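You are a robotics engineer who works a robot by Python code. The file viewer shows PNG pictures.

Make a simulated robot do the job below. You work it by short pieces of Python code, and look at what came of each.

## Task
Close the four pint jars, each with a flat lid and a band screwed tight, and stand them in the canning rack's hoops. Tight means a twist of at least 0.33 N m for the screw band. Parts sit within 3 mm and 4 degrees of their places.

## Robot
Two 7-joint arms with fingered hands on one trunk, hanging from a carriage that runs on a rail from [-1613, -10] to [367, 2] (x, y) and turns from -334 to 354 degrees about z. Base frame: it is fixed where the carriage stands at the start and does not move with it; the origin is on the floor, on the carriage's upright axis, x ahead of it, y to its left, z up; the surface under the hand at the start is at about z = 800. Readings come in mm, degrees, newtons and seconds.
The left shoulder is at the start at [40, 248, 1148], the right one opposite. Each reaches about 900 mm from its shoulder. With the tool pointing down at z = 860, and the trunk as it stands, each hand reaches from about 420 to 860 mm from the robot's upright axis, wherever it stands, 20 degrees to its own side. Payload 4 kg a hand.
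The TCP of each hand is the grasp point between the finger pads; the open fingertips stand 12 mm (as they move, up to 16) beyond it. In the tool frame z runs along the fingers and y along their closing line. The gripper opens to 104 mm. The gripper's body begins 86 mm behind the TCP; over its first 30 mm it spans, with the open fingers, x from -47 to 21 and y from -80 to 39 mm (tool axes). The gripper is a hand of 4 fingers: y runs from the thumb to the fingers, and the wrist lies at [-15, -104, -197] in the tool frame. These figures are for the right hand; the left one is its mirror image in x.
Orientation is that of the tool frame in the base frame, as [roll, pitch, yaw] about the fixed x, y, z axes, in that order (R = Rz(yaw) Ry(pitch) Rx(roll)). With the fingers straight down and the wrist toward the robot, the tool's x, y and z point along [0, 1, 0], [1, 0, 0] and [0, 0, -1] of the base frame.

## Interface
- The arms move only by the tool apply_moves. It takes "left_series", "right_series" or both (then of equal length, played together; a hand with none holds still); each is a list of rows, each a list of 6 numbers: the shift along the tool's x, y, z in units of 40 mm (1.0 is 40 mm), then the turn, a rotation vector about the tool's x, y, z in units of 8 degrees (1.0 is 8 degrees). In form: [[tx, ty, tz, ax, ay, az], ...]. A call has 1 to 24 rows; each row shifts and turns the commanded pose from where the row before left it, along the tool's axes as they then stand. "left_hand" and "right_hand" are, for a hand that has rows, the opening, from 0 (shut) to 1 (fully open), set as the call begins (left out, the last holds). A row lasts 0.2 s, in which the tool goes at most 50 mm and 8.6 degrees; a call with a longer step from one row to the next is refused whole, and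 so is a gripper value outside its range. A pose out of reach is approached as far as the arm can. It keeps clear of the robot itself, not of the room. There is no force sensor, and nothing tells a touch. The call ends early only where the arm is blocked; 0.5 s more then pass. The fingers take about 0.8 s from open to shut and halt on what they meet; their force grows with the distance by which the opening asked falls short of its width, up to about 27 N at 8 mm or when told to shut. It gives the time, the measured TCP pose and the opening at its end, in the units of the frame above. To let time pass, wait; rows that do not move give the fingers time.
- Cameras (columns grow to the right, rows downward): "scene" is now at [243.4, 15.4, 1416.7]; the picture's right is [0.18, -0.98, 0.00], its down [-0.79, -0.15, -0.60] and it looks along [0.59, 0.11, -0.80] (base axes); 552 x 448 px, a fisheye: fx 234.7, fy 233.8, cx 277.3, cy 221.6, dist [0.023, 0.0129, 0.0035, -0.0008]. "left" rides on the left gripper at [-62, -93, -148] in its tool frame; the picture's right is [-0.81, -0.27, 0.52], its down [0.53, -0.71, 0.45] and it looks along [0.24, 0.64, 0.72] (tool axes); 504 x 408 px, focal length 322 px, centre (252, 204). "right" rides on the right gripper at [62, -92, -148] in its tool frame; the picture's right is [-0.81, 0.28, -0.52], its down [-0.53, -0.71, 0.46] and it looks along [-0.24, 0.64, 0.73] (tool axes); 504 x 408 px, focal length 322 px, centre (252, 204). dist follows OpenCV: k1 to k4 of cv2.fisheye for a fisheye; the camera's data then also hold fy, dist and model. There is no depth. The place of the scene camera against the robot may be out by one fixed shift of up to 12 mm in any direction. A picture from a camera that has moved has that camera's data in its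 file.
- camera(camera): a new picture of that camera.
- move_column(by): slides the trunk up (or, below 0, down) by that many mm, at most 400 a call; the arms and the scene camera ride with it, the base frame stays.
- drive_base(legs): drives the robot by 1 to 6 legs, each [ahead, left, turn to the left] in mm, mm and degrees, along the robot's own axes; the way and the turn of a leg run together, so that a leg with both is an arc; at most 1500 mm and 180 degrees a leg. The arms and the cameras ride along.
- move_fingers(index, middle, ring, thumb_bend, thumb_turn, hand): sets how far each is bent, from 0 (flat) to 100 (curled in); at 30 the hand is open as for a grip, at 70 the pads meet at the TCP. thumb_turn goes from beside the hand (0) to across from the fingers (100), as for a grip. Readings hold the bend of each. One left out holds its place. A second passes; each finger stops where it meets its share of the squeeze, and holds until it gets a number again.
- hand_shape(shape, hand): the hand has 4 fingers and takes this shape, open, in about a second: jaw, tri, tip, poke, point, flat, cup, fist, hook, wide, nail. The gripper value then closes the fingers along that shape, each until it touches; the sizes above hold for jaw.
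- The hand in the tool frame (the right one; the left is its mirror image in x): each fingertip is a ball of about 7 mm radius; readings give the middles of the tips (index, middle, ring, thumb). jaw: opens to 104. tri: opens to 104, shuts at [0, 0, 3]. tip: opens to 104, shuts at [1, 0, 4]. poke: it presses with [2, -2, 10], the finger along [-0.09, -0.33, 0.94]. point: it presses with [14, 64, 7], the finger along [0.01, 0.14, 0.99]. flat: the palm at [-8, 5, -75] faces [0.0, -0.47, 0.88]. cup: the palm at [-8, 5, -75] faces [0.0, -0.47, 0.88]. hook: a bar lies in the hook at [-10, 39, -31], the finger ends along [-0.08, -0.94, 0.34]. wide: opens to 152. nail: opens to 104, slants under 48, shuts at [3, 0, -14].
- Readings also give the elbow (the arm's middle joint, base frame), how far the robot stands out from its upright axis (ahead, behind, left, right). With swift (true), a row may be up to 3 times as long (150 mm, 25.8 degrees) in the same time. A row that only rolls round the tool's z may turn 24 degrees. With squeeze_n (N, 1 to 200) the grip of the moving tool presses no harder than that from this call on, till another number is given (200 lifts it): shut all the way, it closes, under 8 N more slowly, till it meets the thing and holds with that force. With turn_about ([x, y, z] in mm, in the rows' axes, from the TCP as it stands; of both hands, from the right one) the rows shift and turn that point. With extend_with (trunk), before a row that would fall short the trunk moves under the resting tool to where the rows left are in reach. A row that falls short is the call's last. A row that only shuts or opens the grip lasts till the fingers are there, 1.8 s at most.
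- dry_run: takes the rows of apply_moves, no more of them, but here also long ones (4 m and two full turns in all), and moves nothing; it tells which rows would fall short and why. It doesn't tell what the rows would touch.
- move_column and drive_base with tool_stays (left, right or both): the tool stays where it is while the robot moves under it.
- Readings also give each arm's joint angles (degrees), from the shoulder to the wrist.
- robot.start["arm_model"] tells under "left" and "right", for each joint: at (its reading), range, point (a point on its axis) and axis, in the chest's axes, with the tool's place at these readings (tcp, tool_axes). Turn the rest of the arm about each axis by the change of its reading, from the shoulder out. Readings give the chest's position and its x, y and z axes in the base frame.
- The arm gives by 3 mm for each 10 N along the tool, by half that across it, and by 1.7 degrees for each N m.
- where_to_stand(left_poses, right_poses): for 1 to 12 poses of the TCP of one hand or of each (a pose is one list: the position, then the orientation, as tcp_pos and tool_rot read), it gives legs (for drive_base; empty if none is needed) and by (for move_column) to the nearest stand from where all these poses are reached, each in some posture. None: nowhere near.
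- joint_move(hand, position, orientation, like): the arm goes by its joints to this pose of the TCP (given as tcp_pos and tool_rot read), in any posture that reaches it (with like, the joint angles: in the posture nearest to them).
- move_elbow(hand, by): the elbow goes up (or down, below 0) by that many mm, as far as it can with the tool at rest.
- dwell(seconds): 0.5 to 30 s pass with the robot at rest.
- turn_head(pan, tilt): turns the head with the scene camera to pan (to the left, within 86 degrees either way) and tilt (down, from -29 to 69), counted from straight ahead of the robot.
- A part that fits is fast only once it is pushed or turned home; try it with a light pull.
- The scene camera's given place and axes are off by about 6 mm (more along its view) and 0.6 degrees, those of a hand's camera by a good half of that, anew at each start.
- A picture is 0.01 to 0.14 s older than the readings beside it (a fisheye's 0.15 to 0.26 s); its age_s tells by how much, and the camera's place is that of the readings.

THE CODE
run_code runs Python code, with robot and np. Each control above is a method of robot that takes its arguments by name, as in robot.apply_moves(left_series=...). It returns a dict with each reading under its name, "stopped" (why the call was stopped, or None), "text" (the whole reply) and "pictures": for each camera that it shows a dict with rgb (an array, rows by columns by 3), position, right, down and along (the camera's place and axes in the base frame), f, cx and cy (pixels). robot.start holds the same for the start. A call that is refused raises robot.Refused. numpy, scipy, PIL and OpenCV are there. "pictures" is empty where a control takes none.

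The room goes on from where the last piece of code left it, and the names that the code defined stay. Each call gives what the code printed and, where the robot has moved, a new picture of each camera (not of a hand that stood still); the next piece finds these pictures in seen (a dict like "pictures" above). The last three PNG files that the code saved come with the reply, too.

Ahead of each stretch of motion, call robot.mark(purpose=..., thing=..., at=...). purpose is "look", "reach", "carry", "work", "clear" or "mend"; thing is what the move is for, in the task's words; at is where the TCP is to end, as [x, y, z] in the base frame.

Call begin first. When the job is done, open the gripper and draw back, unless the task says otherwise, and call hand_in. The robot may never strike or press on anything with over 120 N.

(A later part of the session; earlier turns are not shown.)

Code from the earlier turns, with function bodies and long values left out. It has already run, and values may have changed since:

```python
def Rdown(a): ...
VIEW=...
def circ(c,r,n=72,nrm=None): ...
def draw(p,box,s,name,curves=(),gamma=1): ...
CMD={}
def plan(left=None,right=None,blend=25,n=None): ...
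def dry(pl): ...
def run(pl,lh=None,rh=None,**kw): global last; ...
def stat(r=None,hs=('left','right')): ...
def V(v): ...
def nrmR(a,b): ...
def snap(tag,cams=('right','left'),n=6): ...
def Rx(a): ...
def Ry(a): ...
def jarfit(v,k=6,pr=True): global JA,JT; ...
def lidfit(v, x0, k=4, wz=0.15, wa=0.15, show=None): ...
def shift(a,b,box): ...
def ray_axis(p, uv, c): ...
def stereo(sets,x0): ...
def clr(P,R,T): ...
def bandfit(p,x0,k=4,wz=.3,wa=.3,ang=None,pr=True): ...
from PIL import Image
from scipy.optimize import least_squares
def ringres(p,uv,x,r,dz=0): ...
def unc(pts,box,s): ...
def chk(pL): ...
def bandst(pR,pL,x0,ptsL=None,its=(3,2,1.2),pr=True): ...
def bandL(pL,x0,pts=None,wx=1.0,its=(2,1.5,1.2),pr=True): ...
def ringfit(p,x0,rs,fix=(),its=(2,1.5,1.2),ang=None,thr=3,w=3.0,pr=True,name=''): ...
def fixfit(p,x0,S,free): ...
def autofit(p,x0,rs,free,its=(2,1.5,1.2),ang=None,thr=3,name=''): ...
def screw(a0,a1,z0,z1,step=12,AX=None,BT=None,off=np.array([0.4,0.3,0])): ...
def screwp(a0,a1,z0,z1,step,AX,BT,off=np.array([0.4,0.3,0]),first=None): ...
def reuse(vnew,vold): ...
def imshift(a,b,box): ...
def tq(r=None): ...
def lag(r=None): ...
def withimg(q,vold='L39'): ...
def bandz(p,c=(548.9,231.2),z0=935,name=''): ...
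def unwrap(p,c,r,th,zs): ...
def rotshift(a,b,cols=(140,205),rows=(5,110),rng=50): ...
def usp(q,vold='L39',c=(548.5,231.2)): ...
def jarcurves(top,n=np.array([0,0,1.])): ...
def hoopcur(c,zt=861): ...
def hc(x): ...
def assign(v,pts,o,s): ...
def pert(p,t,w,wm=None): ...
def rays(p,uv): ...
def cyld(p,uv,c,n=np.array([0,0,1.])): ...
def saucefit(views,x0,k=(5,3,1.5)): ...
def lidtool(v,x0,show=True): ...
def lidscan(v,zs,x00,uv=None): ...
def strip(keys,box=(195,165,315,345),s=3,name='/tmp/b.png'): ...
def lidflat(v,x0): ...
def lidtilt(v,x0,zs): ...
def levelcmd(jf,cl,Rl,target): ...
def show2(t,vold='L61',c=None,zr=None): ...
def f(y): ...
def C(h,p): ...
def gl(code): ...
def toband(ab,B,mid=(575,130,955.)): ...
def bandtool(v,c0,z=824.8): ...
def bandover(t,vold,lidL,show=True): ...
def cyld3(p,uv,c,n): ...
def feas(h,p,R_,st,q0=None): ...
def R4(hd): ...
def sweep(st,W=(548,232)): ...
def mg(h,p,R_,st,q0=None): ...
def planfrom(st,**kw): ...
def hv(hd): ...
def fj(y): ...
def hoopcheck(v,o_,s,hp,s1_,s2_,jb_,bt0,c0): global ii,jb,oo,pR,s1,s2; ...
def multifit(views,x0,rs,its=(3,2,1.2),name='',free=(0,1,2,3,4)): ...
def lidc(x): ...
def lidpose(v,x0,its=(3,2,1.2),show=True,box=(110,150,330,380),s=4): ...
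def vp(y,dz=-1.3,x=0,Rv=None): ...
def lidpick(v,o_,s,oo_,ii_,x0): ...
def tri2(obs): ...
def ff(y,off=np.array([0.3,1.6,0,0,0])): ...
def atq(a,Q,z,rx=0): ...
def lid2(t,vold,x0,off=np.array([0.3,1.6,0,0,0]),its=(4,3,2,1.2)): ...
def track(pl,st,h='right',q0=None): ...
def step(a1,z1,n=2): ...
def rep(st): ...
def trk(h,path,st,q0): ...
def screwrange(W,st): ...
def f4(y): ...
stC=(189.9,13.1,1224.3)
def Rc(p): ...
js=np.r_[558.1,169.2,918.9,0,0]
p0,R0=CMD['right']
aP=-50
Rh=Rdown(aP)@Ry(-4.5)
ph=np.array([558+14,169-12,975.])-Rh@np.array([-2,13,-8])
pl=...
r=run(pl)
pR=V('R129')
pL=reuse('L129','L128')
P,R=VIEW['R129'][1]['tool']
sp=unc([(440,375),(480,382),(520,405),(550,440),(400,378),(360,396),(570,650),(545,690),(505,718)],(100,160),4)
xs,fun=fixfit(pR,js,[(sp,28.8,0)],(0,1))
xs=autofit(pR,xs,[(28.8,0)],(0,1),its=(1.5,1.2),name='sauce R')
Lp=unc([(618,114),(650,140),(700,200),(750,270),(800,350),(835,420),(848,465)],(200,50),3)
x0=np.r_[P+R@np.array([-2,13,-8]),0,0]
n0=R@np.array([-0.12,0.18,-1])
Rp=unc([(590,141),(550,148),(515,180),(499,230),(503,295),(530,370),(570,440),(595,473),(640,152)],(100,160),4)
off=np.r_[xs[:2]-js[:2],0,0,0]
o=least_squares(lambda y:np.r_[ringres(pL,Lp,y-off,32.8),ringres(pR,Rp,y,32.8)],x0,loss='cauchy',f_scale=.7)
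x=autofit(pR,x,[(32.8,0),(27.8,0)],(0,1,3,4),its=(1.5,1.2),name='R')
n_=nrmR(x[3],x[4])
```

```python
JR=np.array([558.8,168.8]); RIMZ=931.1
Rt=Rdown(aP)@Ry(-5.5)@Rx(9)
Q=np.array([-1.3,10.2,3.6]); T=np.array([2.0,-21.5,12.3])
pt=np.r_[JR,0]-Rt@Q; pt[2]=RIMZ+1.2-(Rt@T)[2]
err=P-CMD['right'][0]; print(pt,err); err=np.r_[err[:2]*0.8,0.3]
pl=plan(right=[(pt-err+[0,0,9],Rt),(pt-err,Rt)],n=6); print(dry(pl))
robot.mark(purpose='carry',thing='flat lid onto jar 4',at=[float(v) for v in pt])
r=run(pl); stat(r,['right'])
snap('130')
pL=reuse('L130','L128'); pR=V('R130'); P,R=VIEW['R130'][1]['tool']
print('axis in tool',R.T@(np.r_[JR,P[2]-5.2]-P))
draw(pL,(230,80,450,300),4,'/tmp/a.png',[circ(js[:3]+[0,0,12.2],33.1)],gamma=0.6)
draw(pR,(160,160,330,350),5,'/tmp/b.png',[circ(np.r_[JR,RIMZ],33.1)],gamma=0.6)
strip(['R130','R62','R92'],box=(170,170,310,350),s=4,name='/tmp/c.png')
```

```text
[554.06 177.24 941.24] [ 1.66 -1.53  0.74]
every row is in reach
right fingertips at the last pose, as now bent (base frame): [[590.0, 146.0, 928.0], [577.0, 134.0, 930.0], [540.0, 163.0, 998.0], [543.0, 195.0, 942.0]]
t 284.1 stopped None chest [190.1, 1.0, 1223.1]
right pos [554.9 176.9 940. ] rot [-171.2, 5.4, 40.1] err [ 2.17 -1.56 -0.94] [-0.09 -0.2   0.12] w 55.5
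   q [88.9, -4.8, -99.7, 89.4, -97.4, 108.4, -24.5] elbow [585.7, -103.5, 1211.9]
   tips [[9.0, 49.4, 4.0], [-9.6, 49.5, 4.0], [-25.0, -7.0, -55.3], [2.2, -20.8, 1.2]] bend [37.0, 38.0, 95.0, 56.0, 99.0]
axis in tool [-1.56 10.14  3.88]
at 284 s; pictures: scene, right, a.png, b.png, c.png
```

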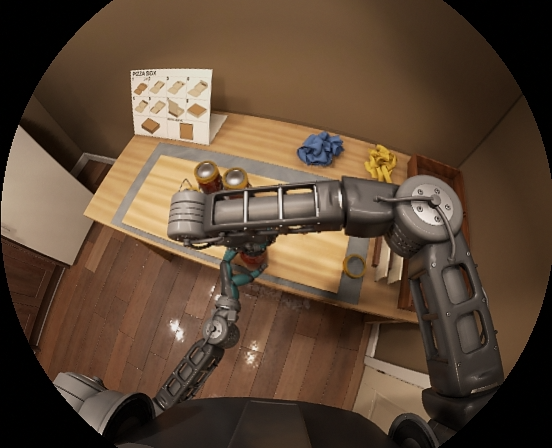

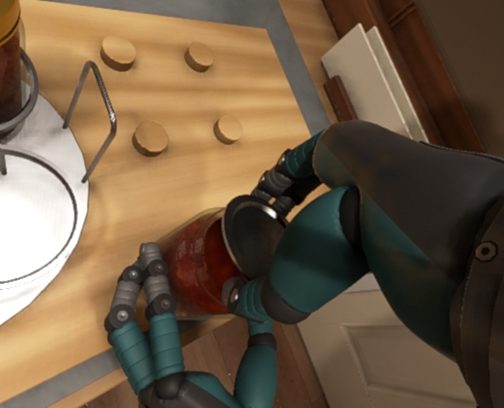

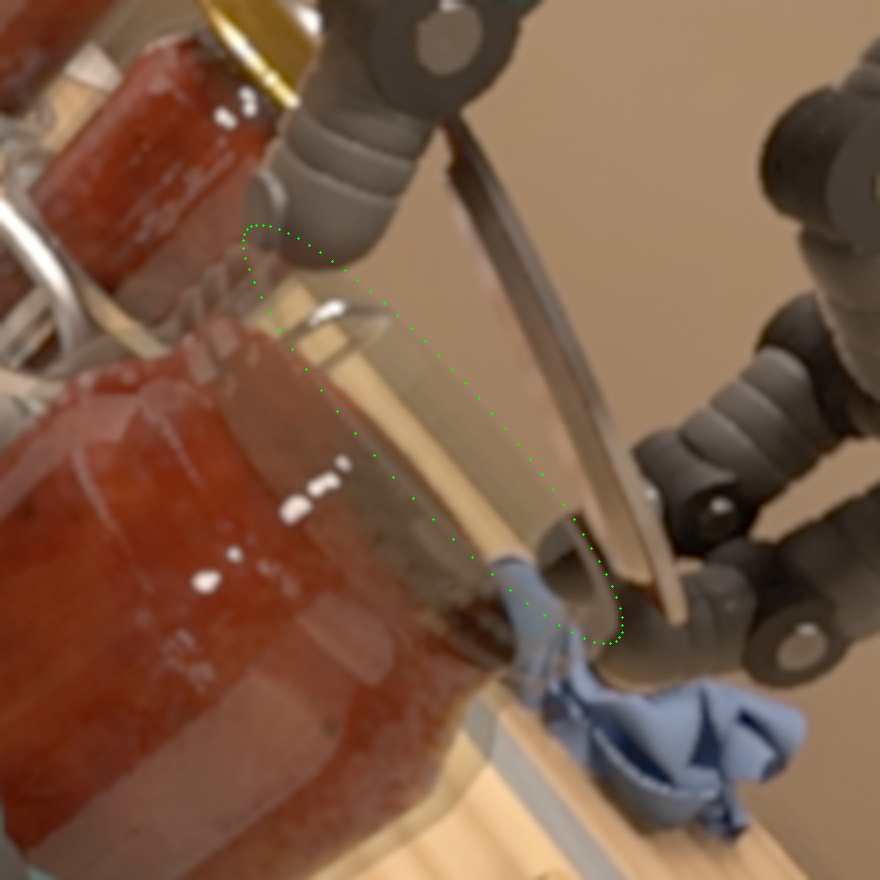

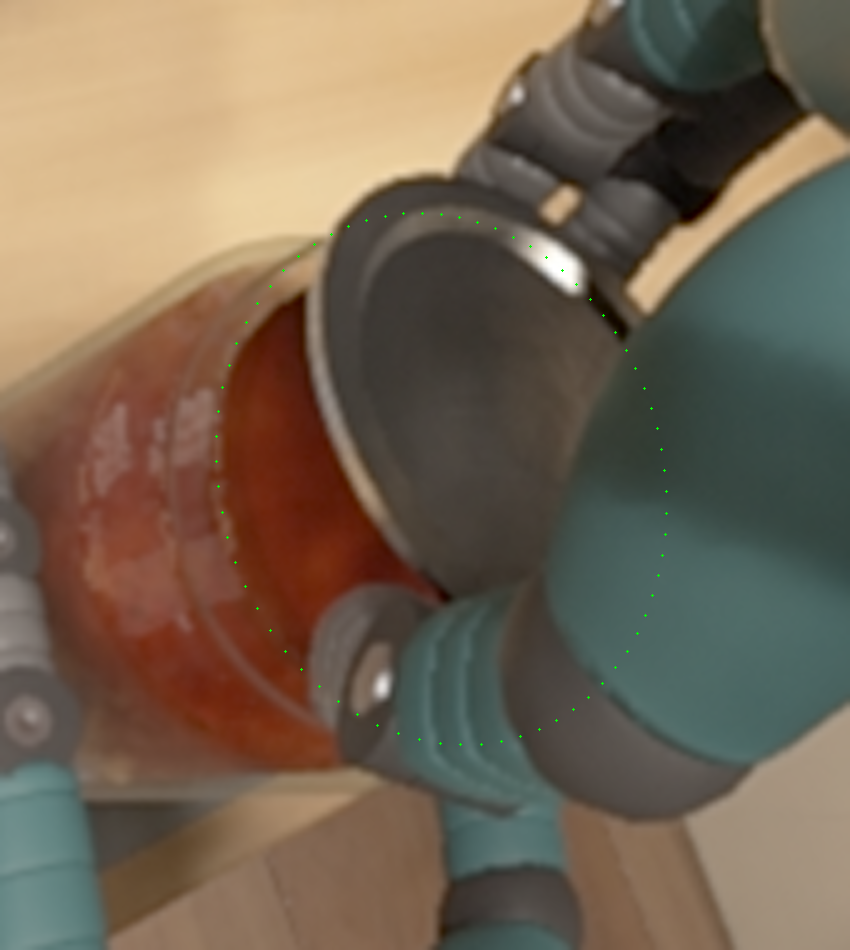

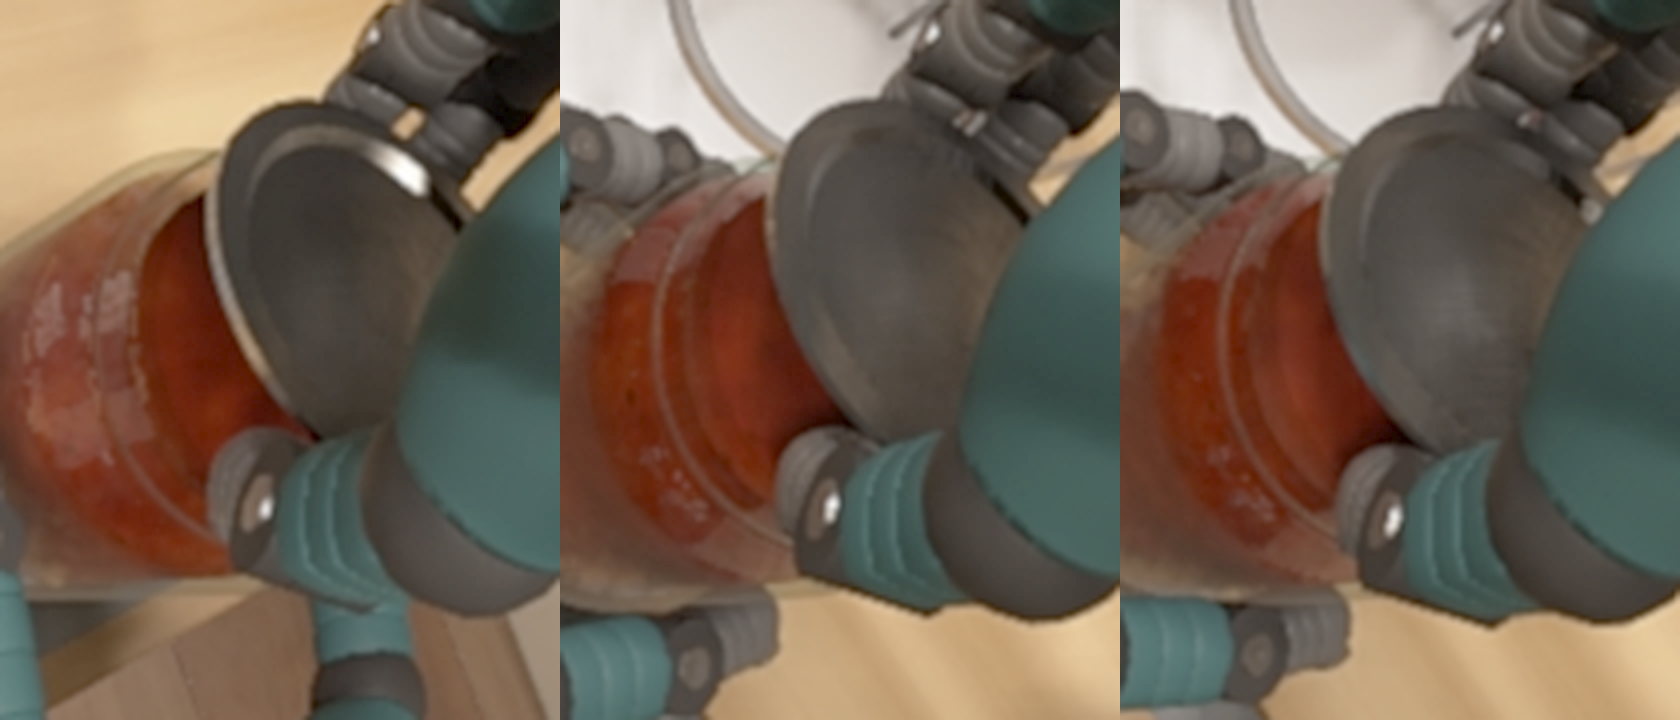

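```python
p0,R0=CMD['right']; yv=Rdown(aP)[:,1]
r=run({'right':[(p0+[0,0,1.6]-0.5*yv,R0)]}); stat(r,['right'])
last=robot.move_fingers(thumb_bend=54.8,hand='right'); print(last['right_fingertips'])
snap('131')
pL=reuse('L131','L128'); pR=V('R131')
draw(pL,(230,80,450,300),4,'/tmp/a.png',[circ(js[:3]+[0,0,12.2],33.1)],gamma=0.6)
strip(['R131','R63','R93'],box=(170,170,310,350),s=4,name='/tmp/c.png')
```

```text
t 284.6 stopped None chest [190.1, 1.0, 1223.1]
right pos [551.  178.3 943.8] rot [-171.2, 5.4, 40.2] err [-1.41 -0.54  1.26] [-0.09 -0.2   0.22] w 55.5
   q [89.0, -4.9, -99.5, 89.4, -97.3, 108.6, -24.4] elbow [582.9, -103.7, 1213.7]
   tips [[9.0, 49.4, 4.0], [-9.6, 49.5, 4.0], [-25.0, -7.0, -55.3], [2.2, -20.8, 1.2]] bend [37.0, 38.0, 95.0, 56.0, 99.0]
[[9.0, 49.4, 4.0], [-9.6, 49.5, 4.0], [-25.0, -7.0, -55.3], [1.1, -28.5, 3.4]]
at 286 s; pictures: scene, right, a.png, c.png
```

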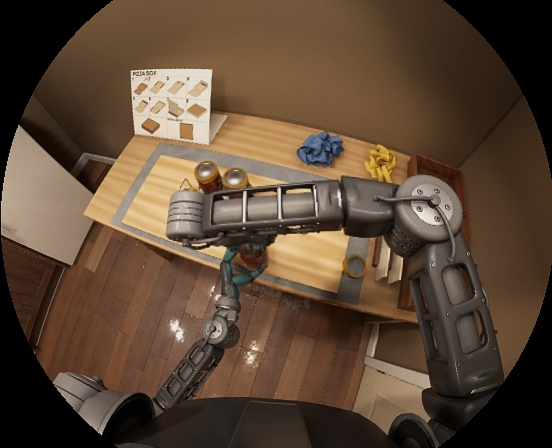

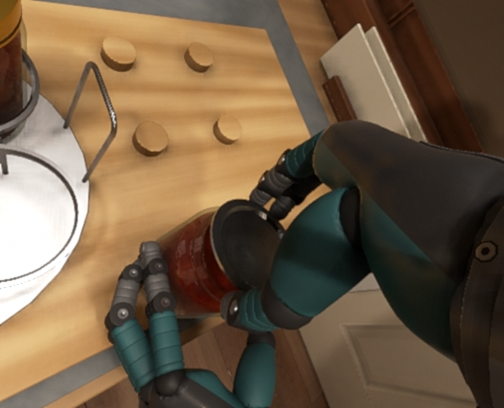

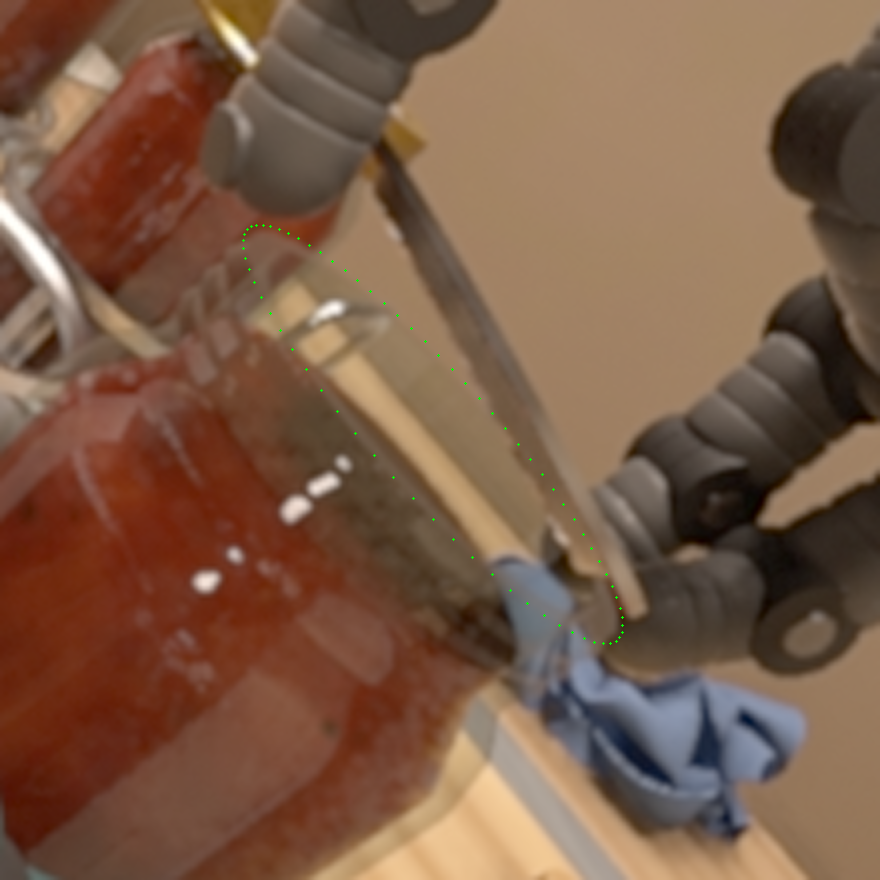

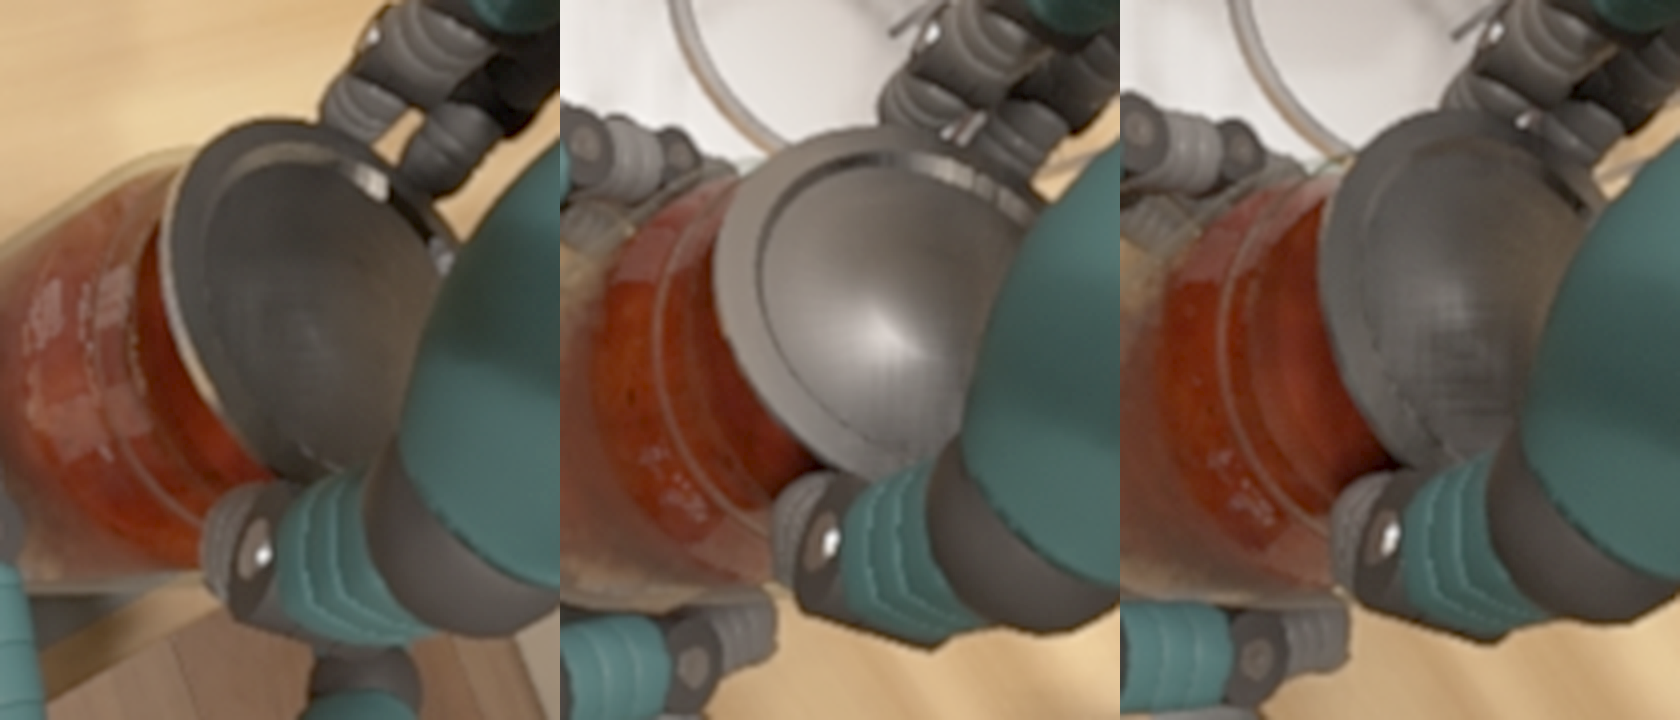

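```python
last=robot.move_fingers(thumb_bend=52,hand='right'); print(last['right_fingertips'])
last=robot.move_fingers(thumb_bend=49,hand='right'); print(last['right_fingertips'])
snap('132')
x132=lid2('132','L128',np.r_[JR,933.4,0,0],off=np.array([0.3,-0.4,0,0,0]),its=(3,2,1.2))
```

```text
[[9.0, 49.4, 4.0], [-9.6, 49.5, 4.0], [-25.0, -7.0, -55.3], [-0.6, -31.0, 3.2]]
[[9.0, 49.4, 4.0], [-9.6, 49.5, 4.0], [-25.0, -7.0, -55.3], [-0.1, -34.5, 2.6]]
lid [557.77 170.17 932.21   0.09   0.51] 158 196 tool [-0.1 11.7  9.7]
at 287 s; pictures: scene, right, a.png, b.png
```

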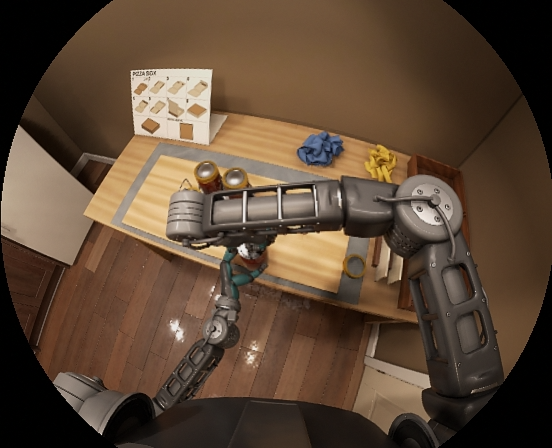

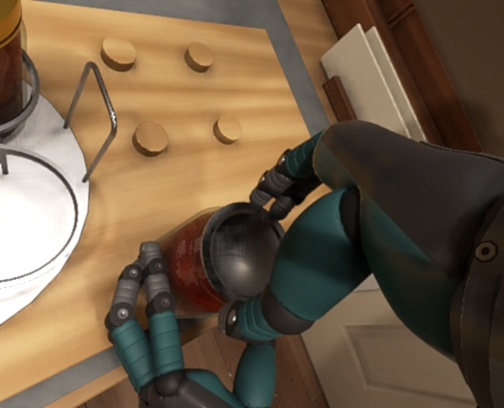

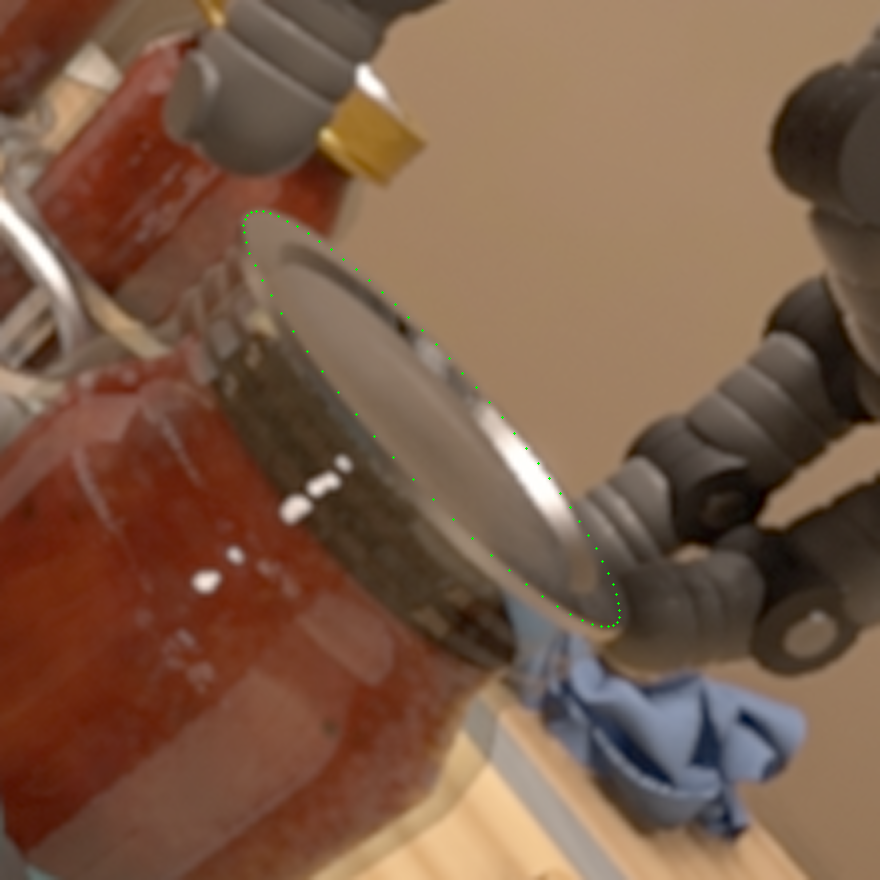

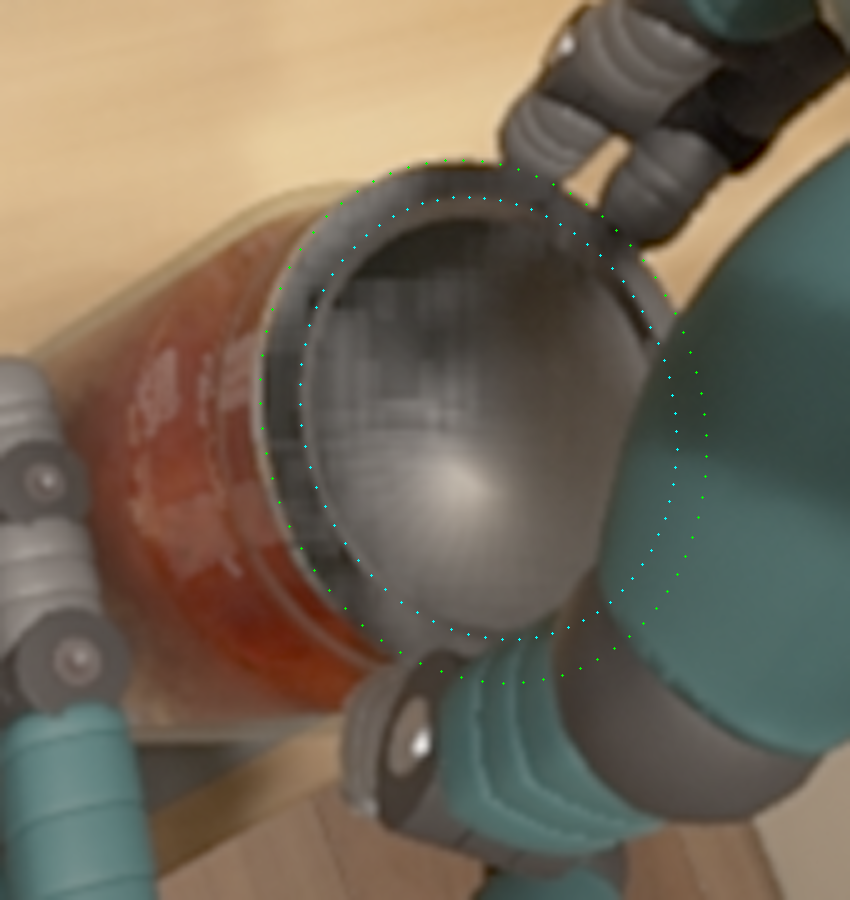

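```python
lidL=x132-np.array([0.3,-0.4,0,0,0]); lidL[2]=933.0
draw(V('R125'),(230,0,470,170),4,'/tmp/a.png',[],gamma=0.7)
draw(V('R132'),(290,0,460,200),5,'/tmp/b.png',[],gamma=0.7)
draw(V('R120'),(330,250,470,408),5,'/tmp/c.png',[circ([622.5,-117,817.5],35.9,nrm=nrmR(8,0))],gamma=0.7)
```

```text
at 287 s; pictures: a.png, b.png, c.png
```

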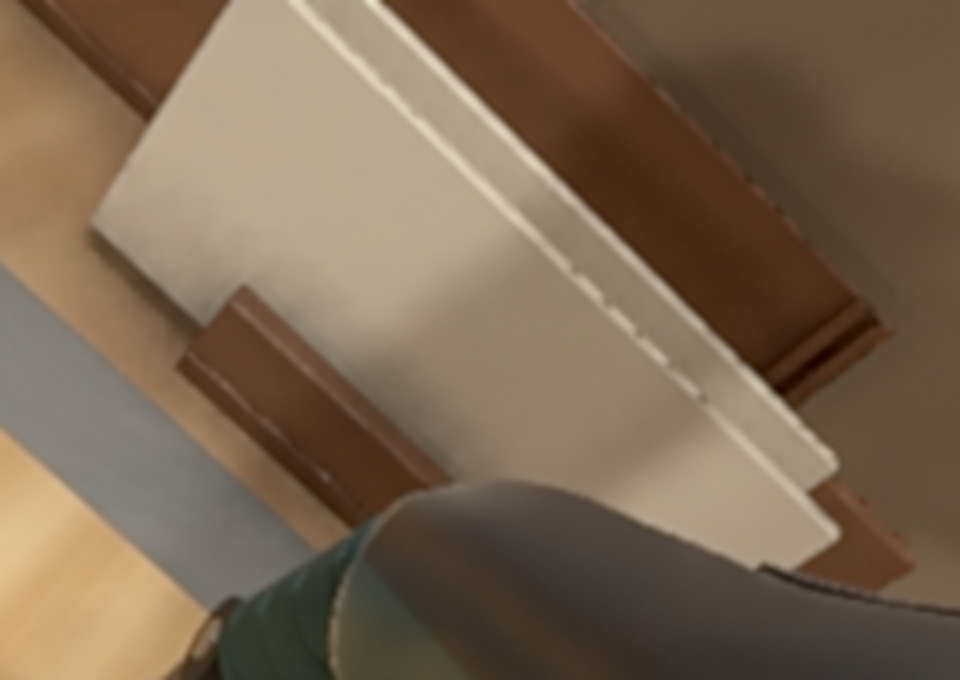

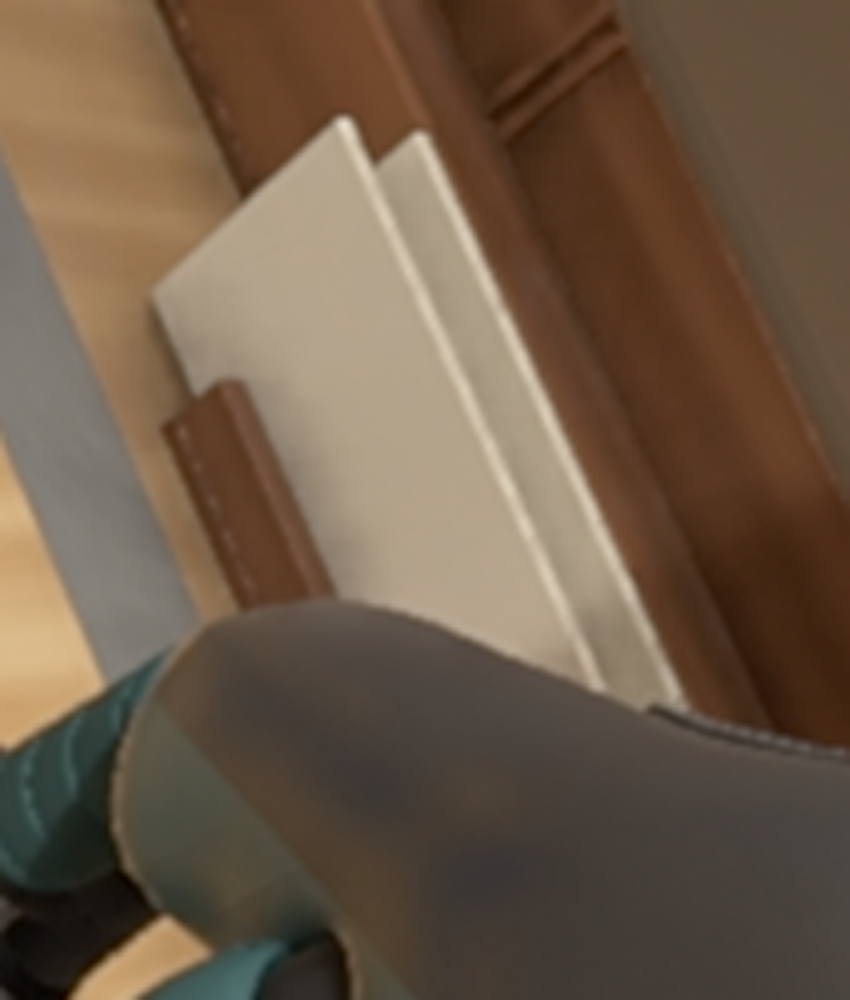

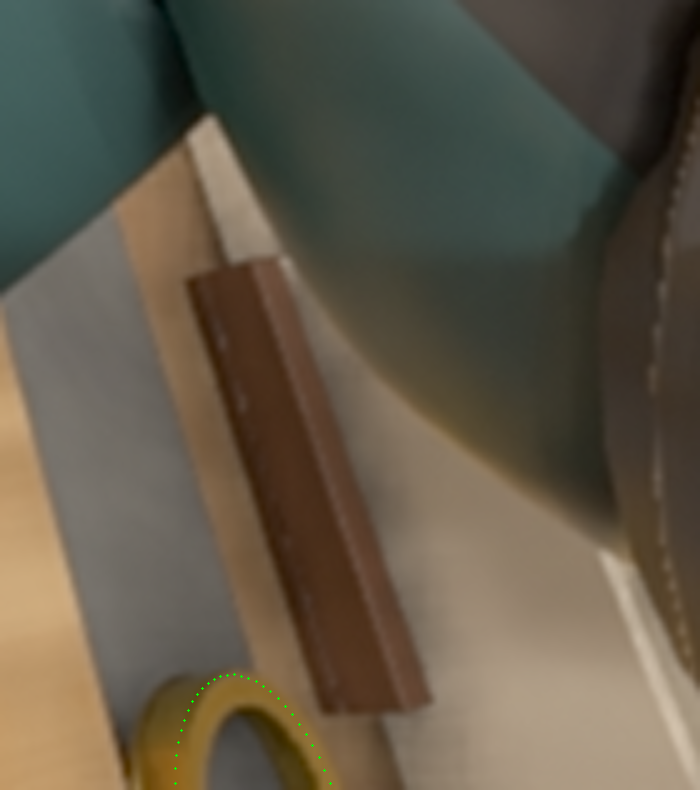

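```python
a_=lambda p: unc([p],(230,0),4)[0]; b_=lambda p: unc([p],(290,0),5)[0]; c_=lambda p: unc([p],(330,250),5)[0]; d_=lambda p: unc([p],(240,0),4)[0]
print('card bottom far',tri2([('R125',a_((92,220))),('R132',b_((152,293))),('R109',d_((172,232)))]))
print('card top far',tri2([('R132',b_((343,117))),('R109',d_((283,77)))]))
print('bar top far',tri2([('R125',a_((235,296))),('R132',b_((222,383))),('R120',c_((255,262)))]),'bar bottom far',tri2([('R125',a_((178,366))),('R132',b_((163,428))),('R120',c_((188,280)))]))
def onz(v,uv,z):
    p=V(v); d=rays(p,[uv])[0]; o=np.array(p['position']); return o+d*(z-o[2])/d[2]
for z in (880,890,900): print('card top near',onz('R125',a_((838,533)),z),'edge',onz('R132',b_((343,117)),z), onz('R120',c_((607,555)),z))
print('bar near top',onz('R120',c_((405,708)),835),'bottom',onz('R120',c_((322,713)),800))
B4=np.array([622.5,-117,817.5]); 
p0,R0=CMD['right']
for a in (-30,-20,-12):
  for tl in (4,8):
    Rb=nrmR(tl,0)@Rdown(a)
    pl=plan(right=[(p0+[3,-3,25],R0),(np.array([610,30,960.]),Rdown(-35)),(B4+nrmR(tl,0)[:,2]*60,Rb),(B4+[0,0,1],Rb)])
    print(a,tl,dry(pl).replace('\n',' | ')); track(pl,stC)
```

```text
card bottom far [ 805.19 -195.45  802.2 ]
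card top far [ 793.99 -170.61  892.88]
bar top far [ 758.03 -175.45  824.57] bar bottom far [ 758.88 -176.56  797.39]
card top near [ 588.49 -209.47  880.  ] edge [ 810.12 -199.83  880.  ] [ 670.08 -200.53  880.  ]
card top near [ 601.63 -176.37  890.  ] edge [ 799.09 -177.95  890.  ] [ 671.18 -183.18  890.  ]
card top near [ 614.78 -143.28  900.  ] edge [ 788.06 -156.06  900.  ] [ 672.28 -165.83  900.  ]
bar near top [ 643.48 -161.63  835.  ] bottom [ 641.71 -173.08  800.  ]
-30 4 every row is in reach | right fingertips at the last pose, as now bent (base frame): [[670.0, -135.0, 813.0], [661.0, -150.0, 812.0], [605.0, -140.0, 872.0], [593.0, -101.0, 817.0]]
  q [  86.   48. -126.  129. -146.   87.  -39.] err 0.2 0.1 elbow [ 565. -397. 1190.] min y -411 margin 9
-30 8 every row is in reach | right fingertips at the last pose, as now bent (base frame): [[671.0, -134.0, 812.0], [662.0, -150.0, 810.0], [605.0, -144.0, 870.0], [593.0, -101.0, 818.0]]
  q [  87.   51. -126.  130. -148.   83.  -38.] err 0.2 0.1 elbow [ 556. -411. 1192.] min y -429 margin 7
-20 4 every row is in reach | right fingertips at the last pose, as now bent (base frame): [[673.0, -126.0, 814.0], [666.0, -143.0, 813.0], [608.0, -143.0, 872.0], [591.0, -106.0, 816.0]]
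  q [  89.   50. -130.  131. -152.   81.  -46.] err 0.2 0.1 elbow [ 558. -409. 1199.] min y -425 margin 7
-20 8 every row is in reach | right fingertips at the last pose, as now bent (base frame): [[673.0, -126.0, 813.0], [667.0, -143.0, 811.0], [608.0, -147.0, 870.0], [591.0, -106.0, 817.0]]
  q [  89.   53. -130.  132. -155.   77.  -45.] err 0.2 0.1 elbow [ 549. -423. 1200.] min y -443 margin 6
-12 4 every row is in reach | right fingertips at the last pose, as now bent (base frame): [[673.0, -119.0, 814.0], [670.0, -137.0, 813.0], [612.0, -145.0, 872.0], [589.0, -111.0, 816.0]]
  q [  90.   52. -132.  132. -157.   76.  -52.] err 0.2 0.1 elbow [ 551. -420. 1204.] min y -438 margin 6
-12 8 every row is in reach | right fingertips at the last pose, as now bent (base frame): [[673.0, -119.0, 814.0], [670.0, -137.0, 812.0], [612.0, -149.0, 870.0], [589.0, -111.0, 817.0]]
  q [  90.   56. -133.  133. -160.   72.  -51.] err 0.3 0.1 elbow [ 540. -435. 1203.] min y -456 margin 4
at 287 s; pictures: scene
```

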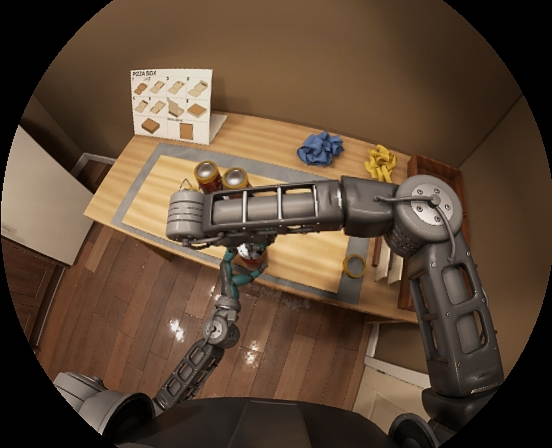

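```python
p0,R0=CMD['right']; aB=-24
Rb=nrmR(6,0)@Rdown(aB); hb=B4+nrmR(6,0)[:,2]*30
pl=plan(right=[(p0+[2,-2,26],Rdown(-48)@Rx(4)),(np.array([605,50,955.]),Rdown(-40)),(np.array([625,-95,878.]),nrmR(4,0)@Rdown(-28)),(hb,Rb)],n=11)
pl['right']=[(p0,R0),(p0+[0,0,3],R0)]+pl['right']
print(dry(pl)); track(pl,stC)
robot.mark(purpose='reach',thing='screw band 4',at=[float(v) for v in B4])
r=run(pl,rh=0.9); stat(r,['right'])
snap('133')
pR=V('R133'); n_=nrmR(8,0)
draw(pR,(130,170,350,408),4,'/tmp/a.png',[circ(B4,35.9,nrm=n_),circ(B4,28.8,nrm=n_)],gamma=0.7)
pL=reuse('L133','L128')
draw(pL,(230,80,450,300),4,'/tmp/b.png',[circ(lidL[:3],32.8)],gamma=0.6)
```

```text
every row is in reach
right fingertips at the last pose, as now bent (base frame): [[672.0, -133.0, 842.0], [664.0, -149.0, 840.0], [607.0, -147.0, 900.0], [591.0, -107.0, 846.0]]
  q [  90.   54. -126.  134. -148.   83.  -46.] err 0.2 0.1 elbow [ 547. -426. 1206.] min y -426 margin 10
t 290.7 stopped None chest [191.4, 0.5, 1225.6]
right pos [ 624.2 -121.1  846.6] rot [-177.8, -5.4, 65.8] err [ 1.7  -0.96 -0.74] [-0.17 -0.19 -0.11] w 95.0
   q [93.8, 52.1, -130.2, 134.4, -147.3, 82.0, -43.3] elbow [557.2, -422.3, 1220.9]
   tips [[8.4, 54.1, 3.6], [-8.4, 53.6, 3.6], [-25.0, -7.0, -55.3], [0.4, -54.6, 2.7]] bend [34.0, 34.0, 95.0, 33.0, 98.0]
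at 291 s; pictures: scene, right, a.png, b.png
```

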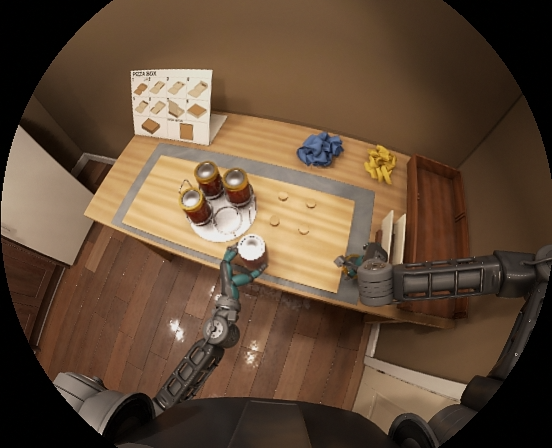

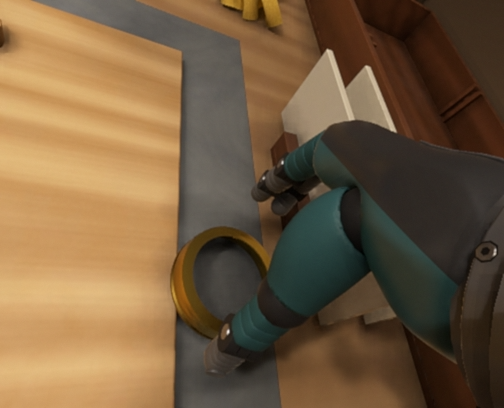

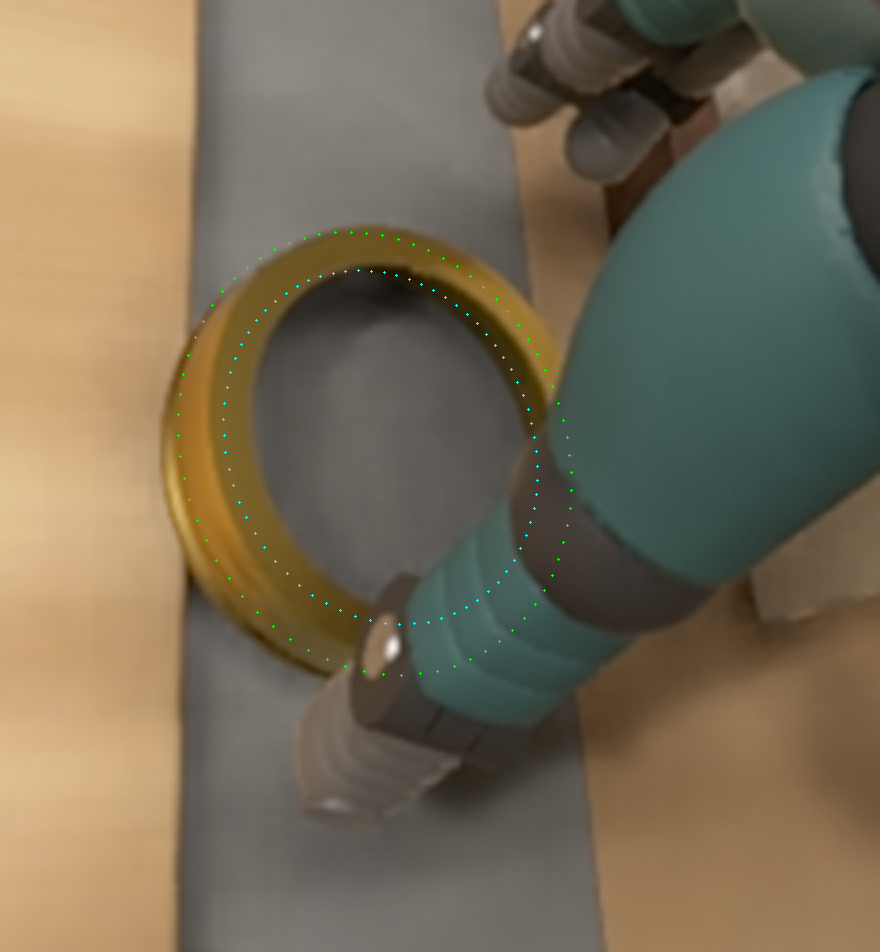

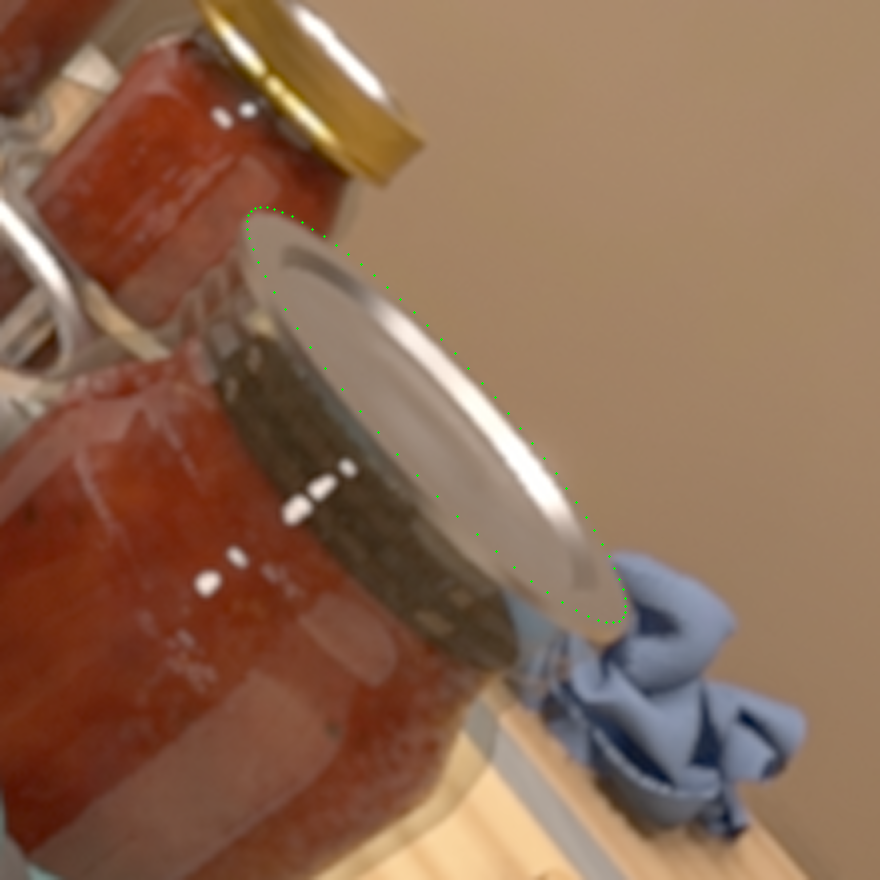

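```python
P,R=VIEW['R133'][1]['tool']
oo=unc([(370,225),(430,237),(490,275),(545,350),(310,237),(255,275),(220,340),(210,430),(230,520),(280,595),(340,640)],(130,170),4)
ii=unc([(370,263),(425,275),(475,310),(520,370),(310,282),(268,330),(252,410),(268,500),(310,575),(365,612)],(130,170),4)
x,fun=fixfit(pR,np.r_[624,-121,819,7,0],[(oo,35.9,0),(ii,28.8,0)],(0,1,2,3)); print(x,np.round(fun,1))
for fr in [(0,1,2,3),(0,1,2,3,4)]:
    x2=autofit(pR,x,[(35.9,0),(28.8,0),(36.6,-15)],fr,its=(2,1.5,1.2),name='full'); print(R.T@(x2[:3]-P))
for tl in (6,7,8,9):
    x3=x.copy(); x3[3]=tl; x3=autofit(pR,x3,[(35.9,0),(28.8,0),(36.6,-15)],(0,1,2),its=(2,1.5,1.2),name='tl %d'%tl)
    n_=nrmR(tl,0); print('   low/high bottom z',x3[2]-15.5*n_[2,2]-36.6*np.sin(np.radians(tl)),x3[2]-15.5*n_[2,2]+36.6*np.sin(np.radians(tl)))
n_=nrmR(x2[3],x2[4])
draw(pR,(150,210,300,360),6,'/tmp/a.png',[circ(x2[:3],35.9,nrm=n_),circ(x2[:3],28.8,nrm=n_),circ(x2[:3]-15*n_[:,2],36.6,nrm=n_)],gamma=0.7)
e_=lambda p: np.array(p,float)
print('card top far',tri2([('R132',b_((343,117))),('R133',e_((329,49)))]),'bottom near',onz('R133',e_((320,325)),802),'bottom far',onz('R133',e_((281,116)),802))
```

```text
[ 623.32 -119.79  818.64   13.29    0.  ] [-0.  -0.9 -1.3 -0.8  0.7  0.4  0.4  0.1 -0.6 -0.   0.8 -0.1  0.   0.3  0.1 -0.1 -0.3  0.1 -0.8 -2.5 -2.2]
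full [ 623.36 -120.37  818.48   11.33    0.  ] inl 164 of 202
[-2.14  0.4  28.61]
full [ 623.35 -120.36  818.5    11.33    0.03] inl 163 of 203
[-2.13  0.39 28.58]
tl 6 [ 623.55 -119.99  818.38    6.      0.  ] inl 121 of 158
   low/high bottom z 799.1404209623662 806.7919044735585
tl 7 [ 623.36 -120.1   818.85    7.      0.  ] inl 118 of 160
   low/high bottom z 799.0069362071154 807.927772144372
tl 8 [ 623.81 -121.07  817.97    8.      0.  ] inl 151 of 196
   low/high bottom z 797.5296794672151 807.7171504574919
tl 9 [ 623.21 -120.59  819.28    9.      0.  ] inl 166 of 203
   low/high bottom z 798.2425910981322 809.6935939390771
card top far [ 806.43 -192.22  884.49] bottom near [ 596.13 -195.55  802.  ] bottom far [ 806.07 -192.3   802.  ]
at 291 s; pictures: a.png
```

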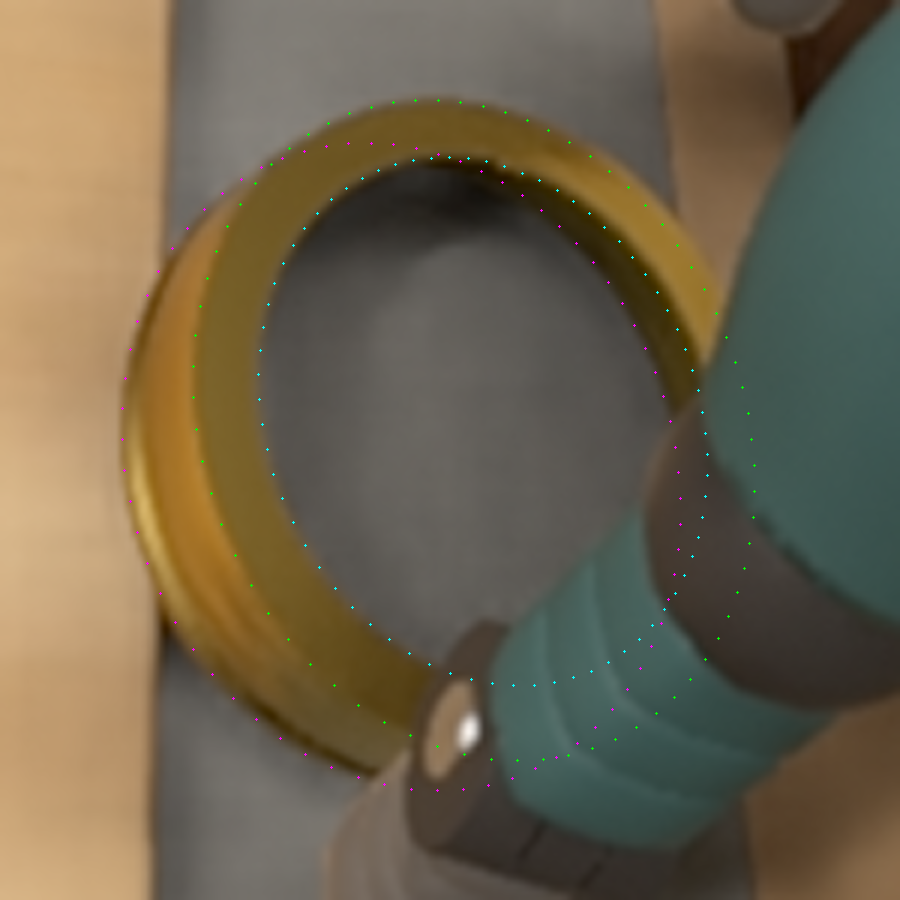

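```python
def intool(v,uv,xp):
    p=V(v); Pt,Rt_=VIEW['R'+v[1:]][1]['tool']; d=Rt_.T@rays(p,[uv])[0]; o=Rt_.T@(np.array(p['position'])-Pt); return o+d*(xp-o[0])/d[0]
for nm,pt_ in [('tip',(535,235)),('DIP',(470,327)),('PIP',(578,495)),('prox',(750,385))]:
    print(nm,intool('L126',unc([pt_],(290,270),5)[0],-33))
draw(V('L126'),(340,230,504,408),5,'/tmp/a.png',[],gamma=0.6)
sc=robot.camera(camera='scene')['pictures']['scene']
Image.fromarray(sc['rgb'].astype('uint8')).crop((320,200,430,320)).resize((880,960),Image.LANCZOS).save('/tmp/c.png')
```

```text
tip [-33.   -11.76 -56.59]
DIP [-33.    -4.6  -38.39]
PIP [-33.    25.81 -32.83]
prox [-33.    22.53 -65.51]
at 291 s; pictures: a.png, c.png
```

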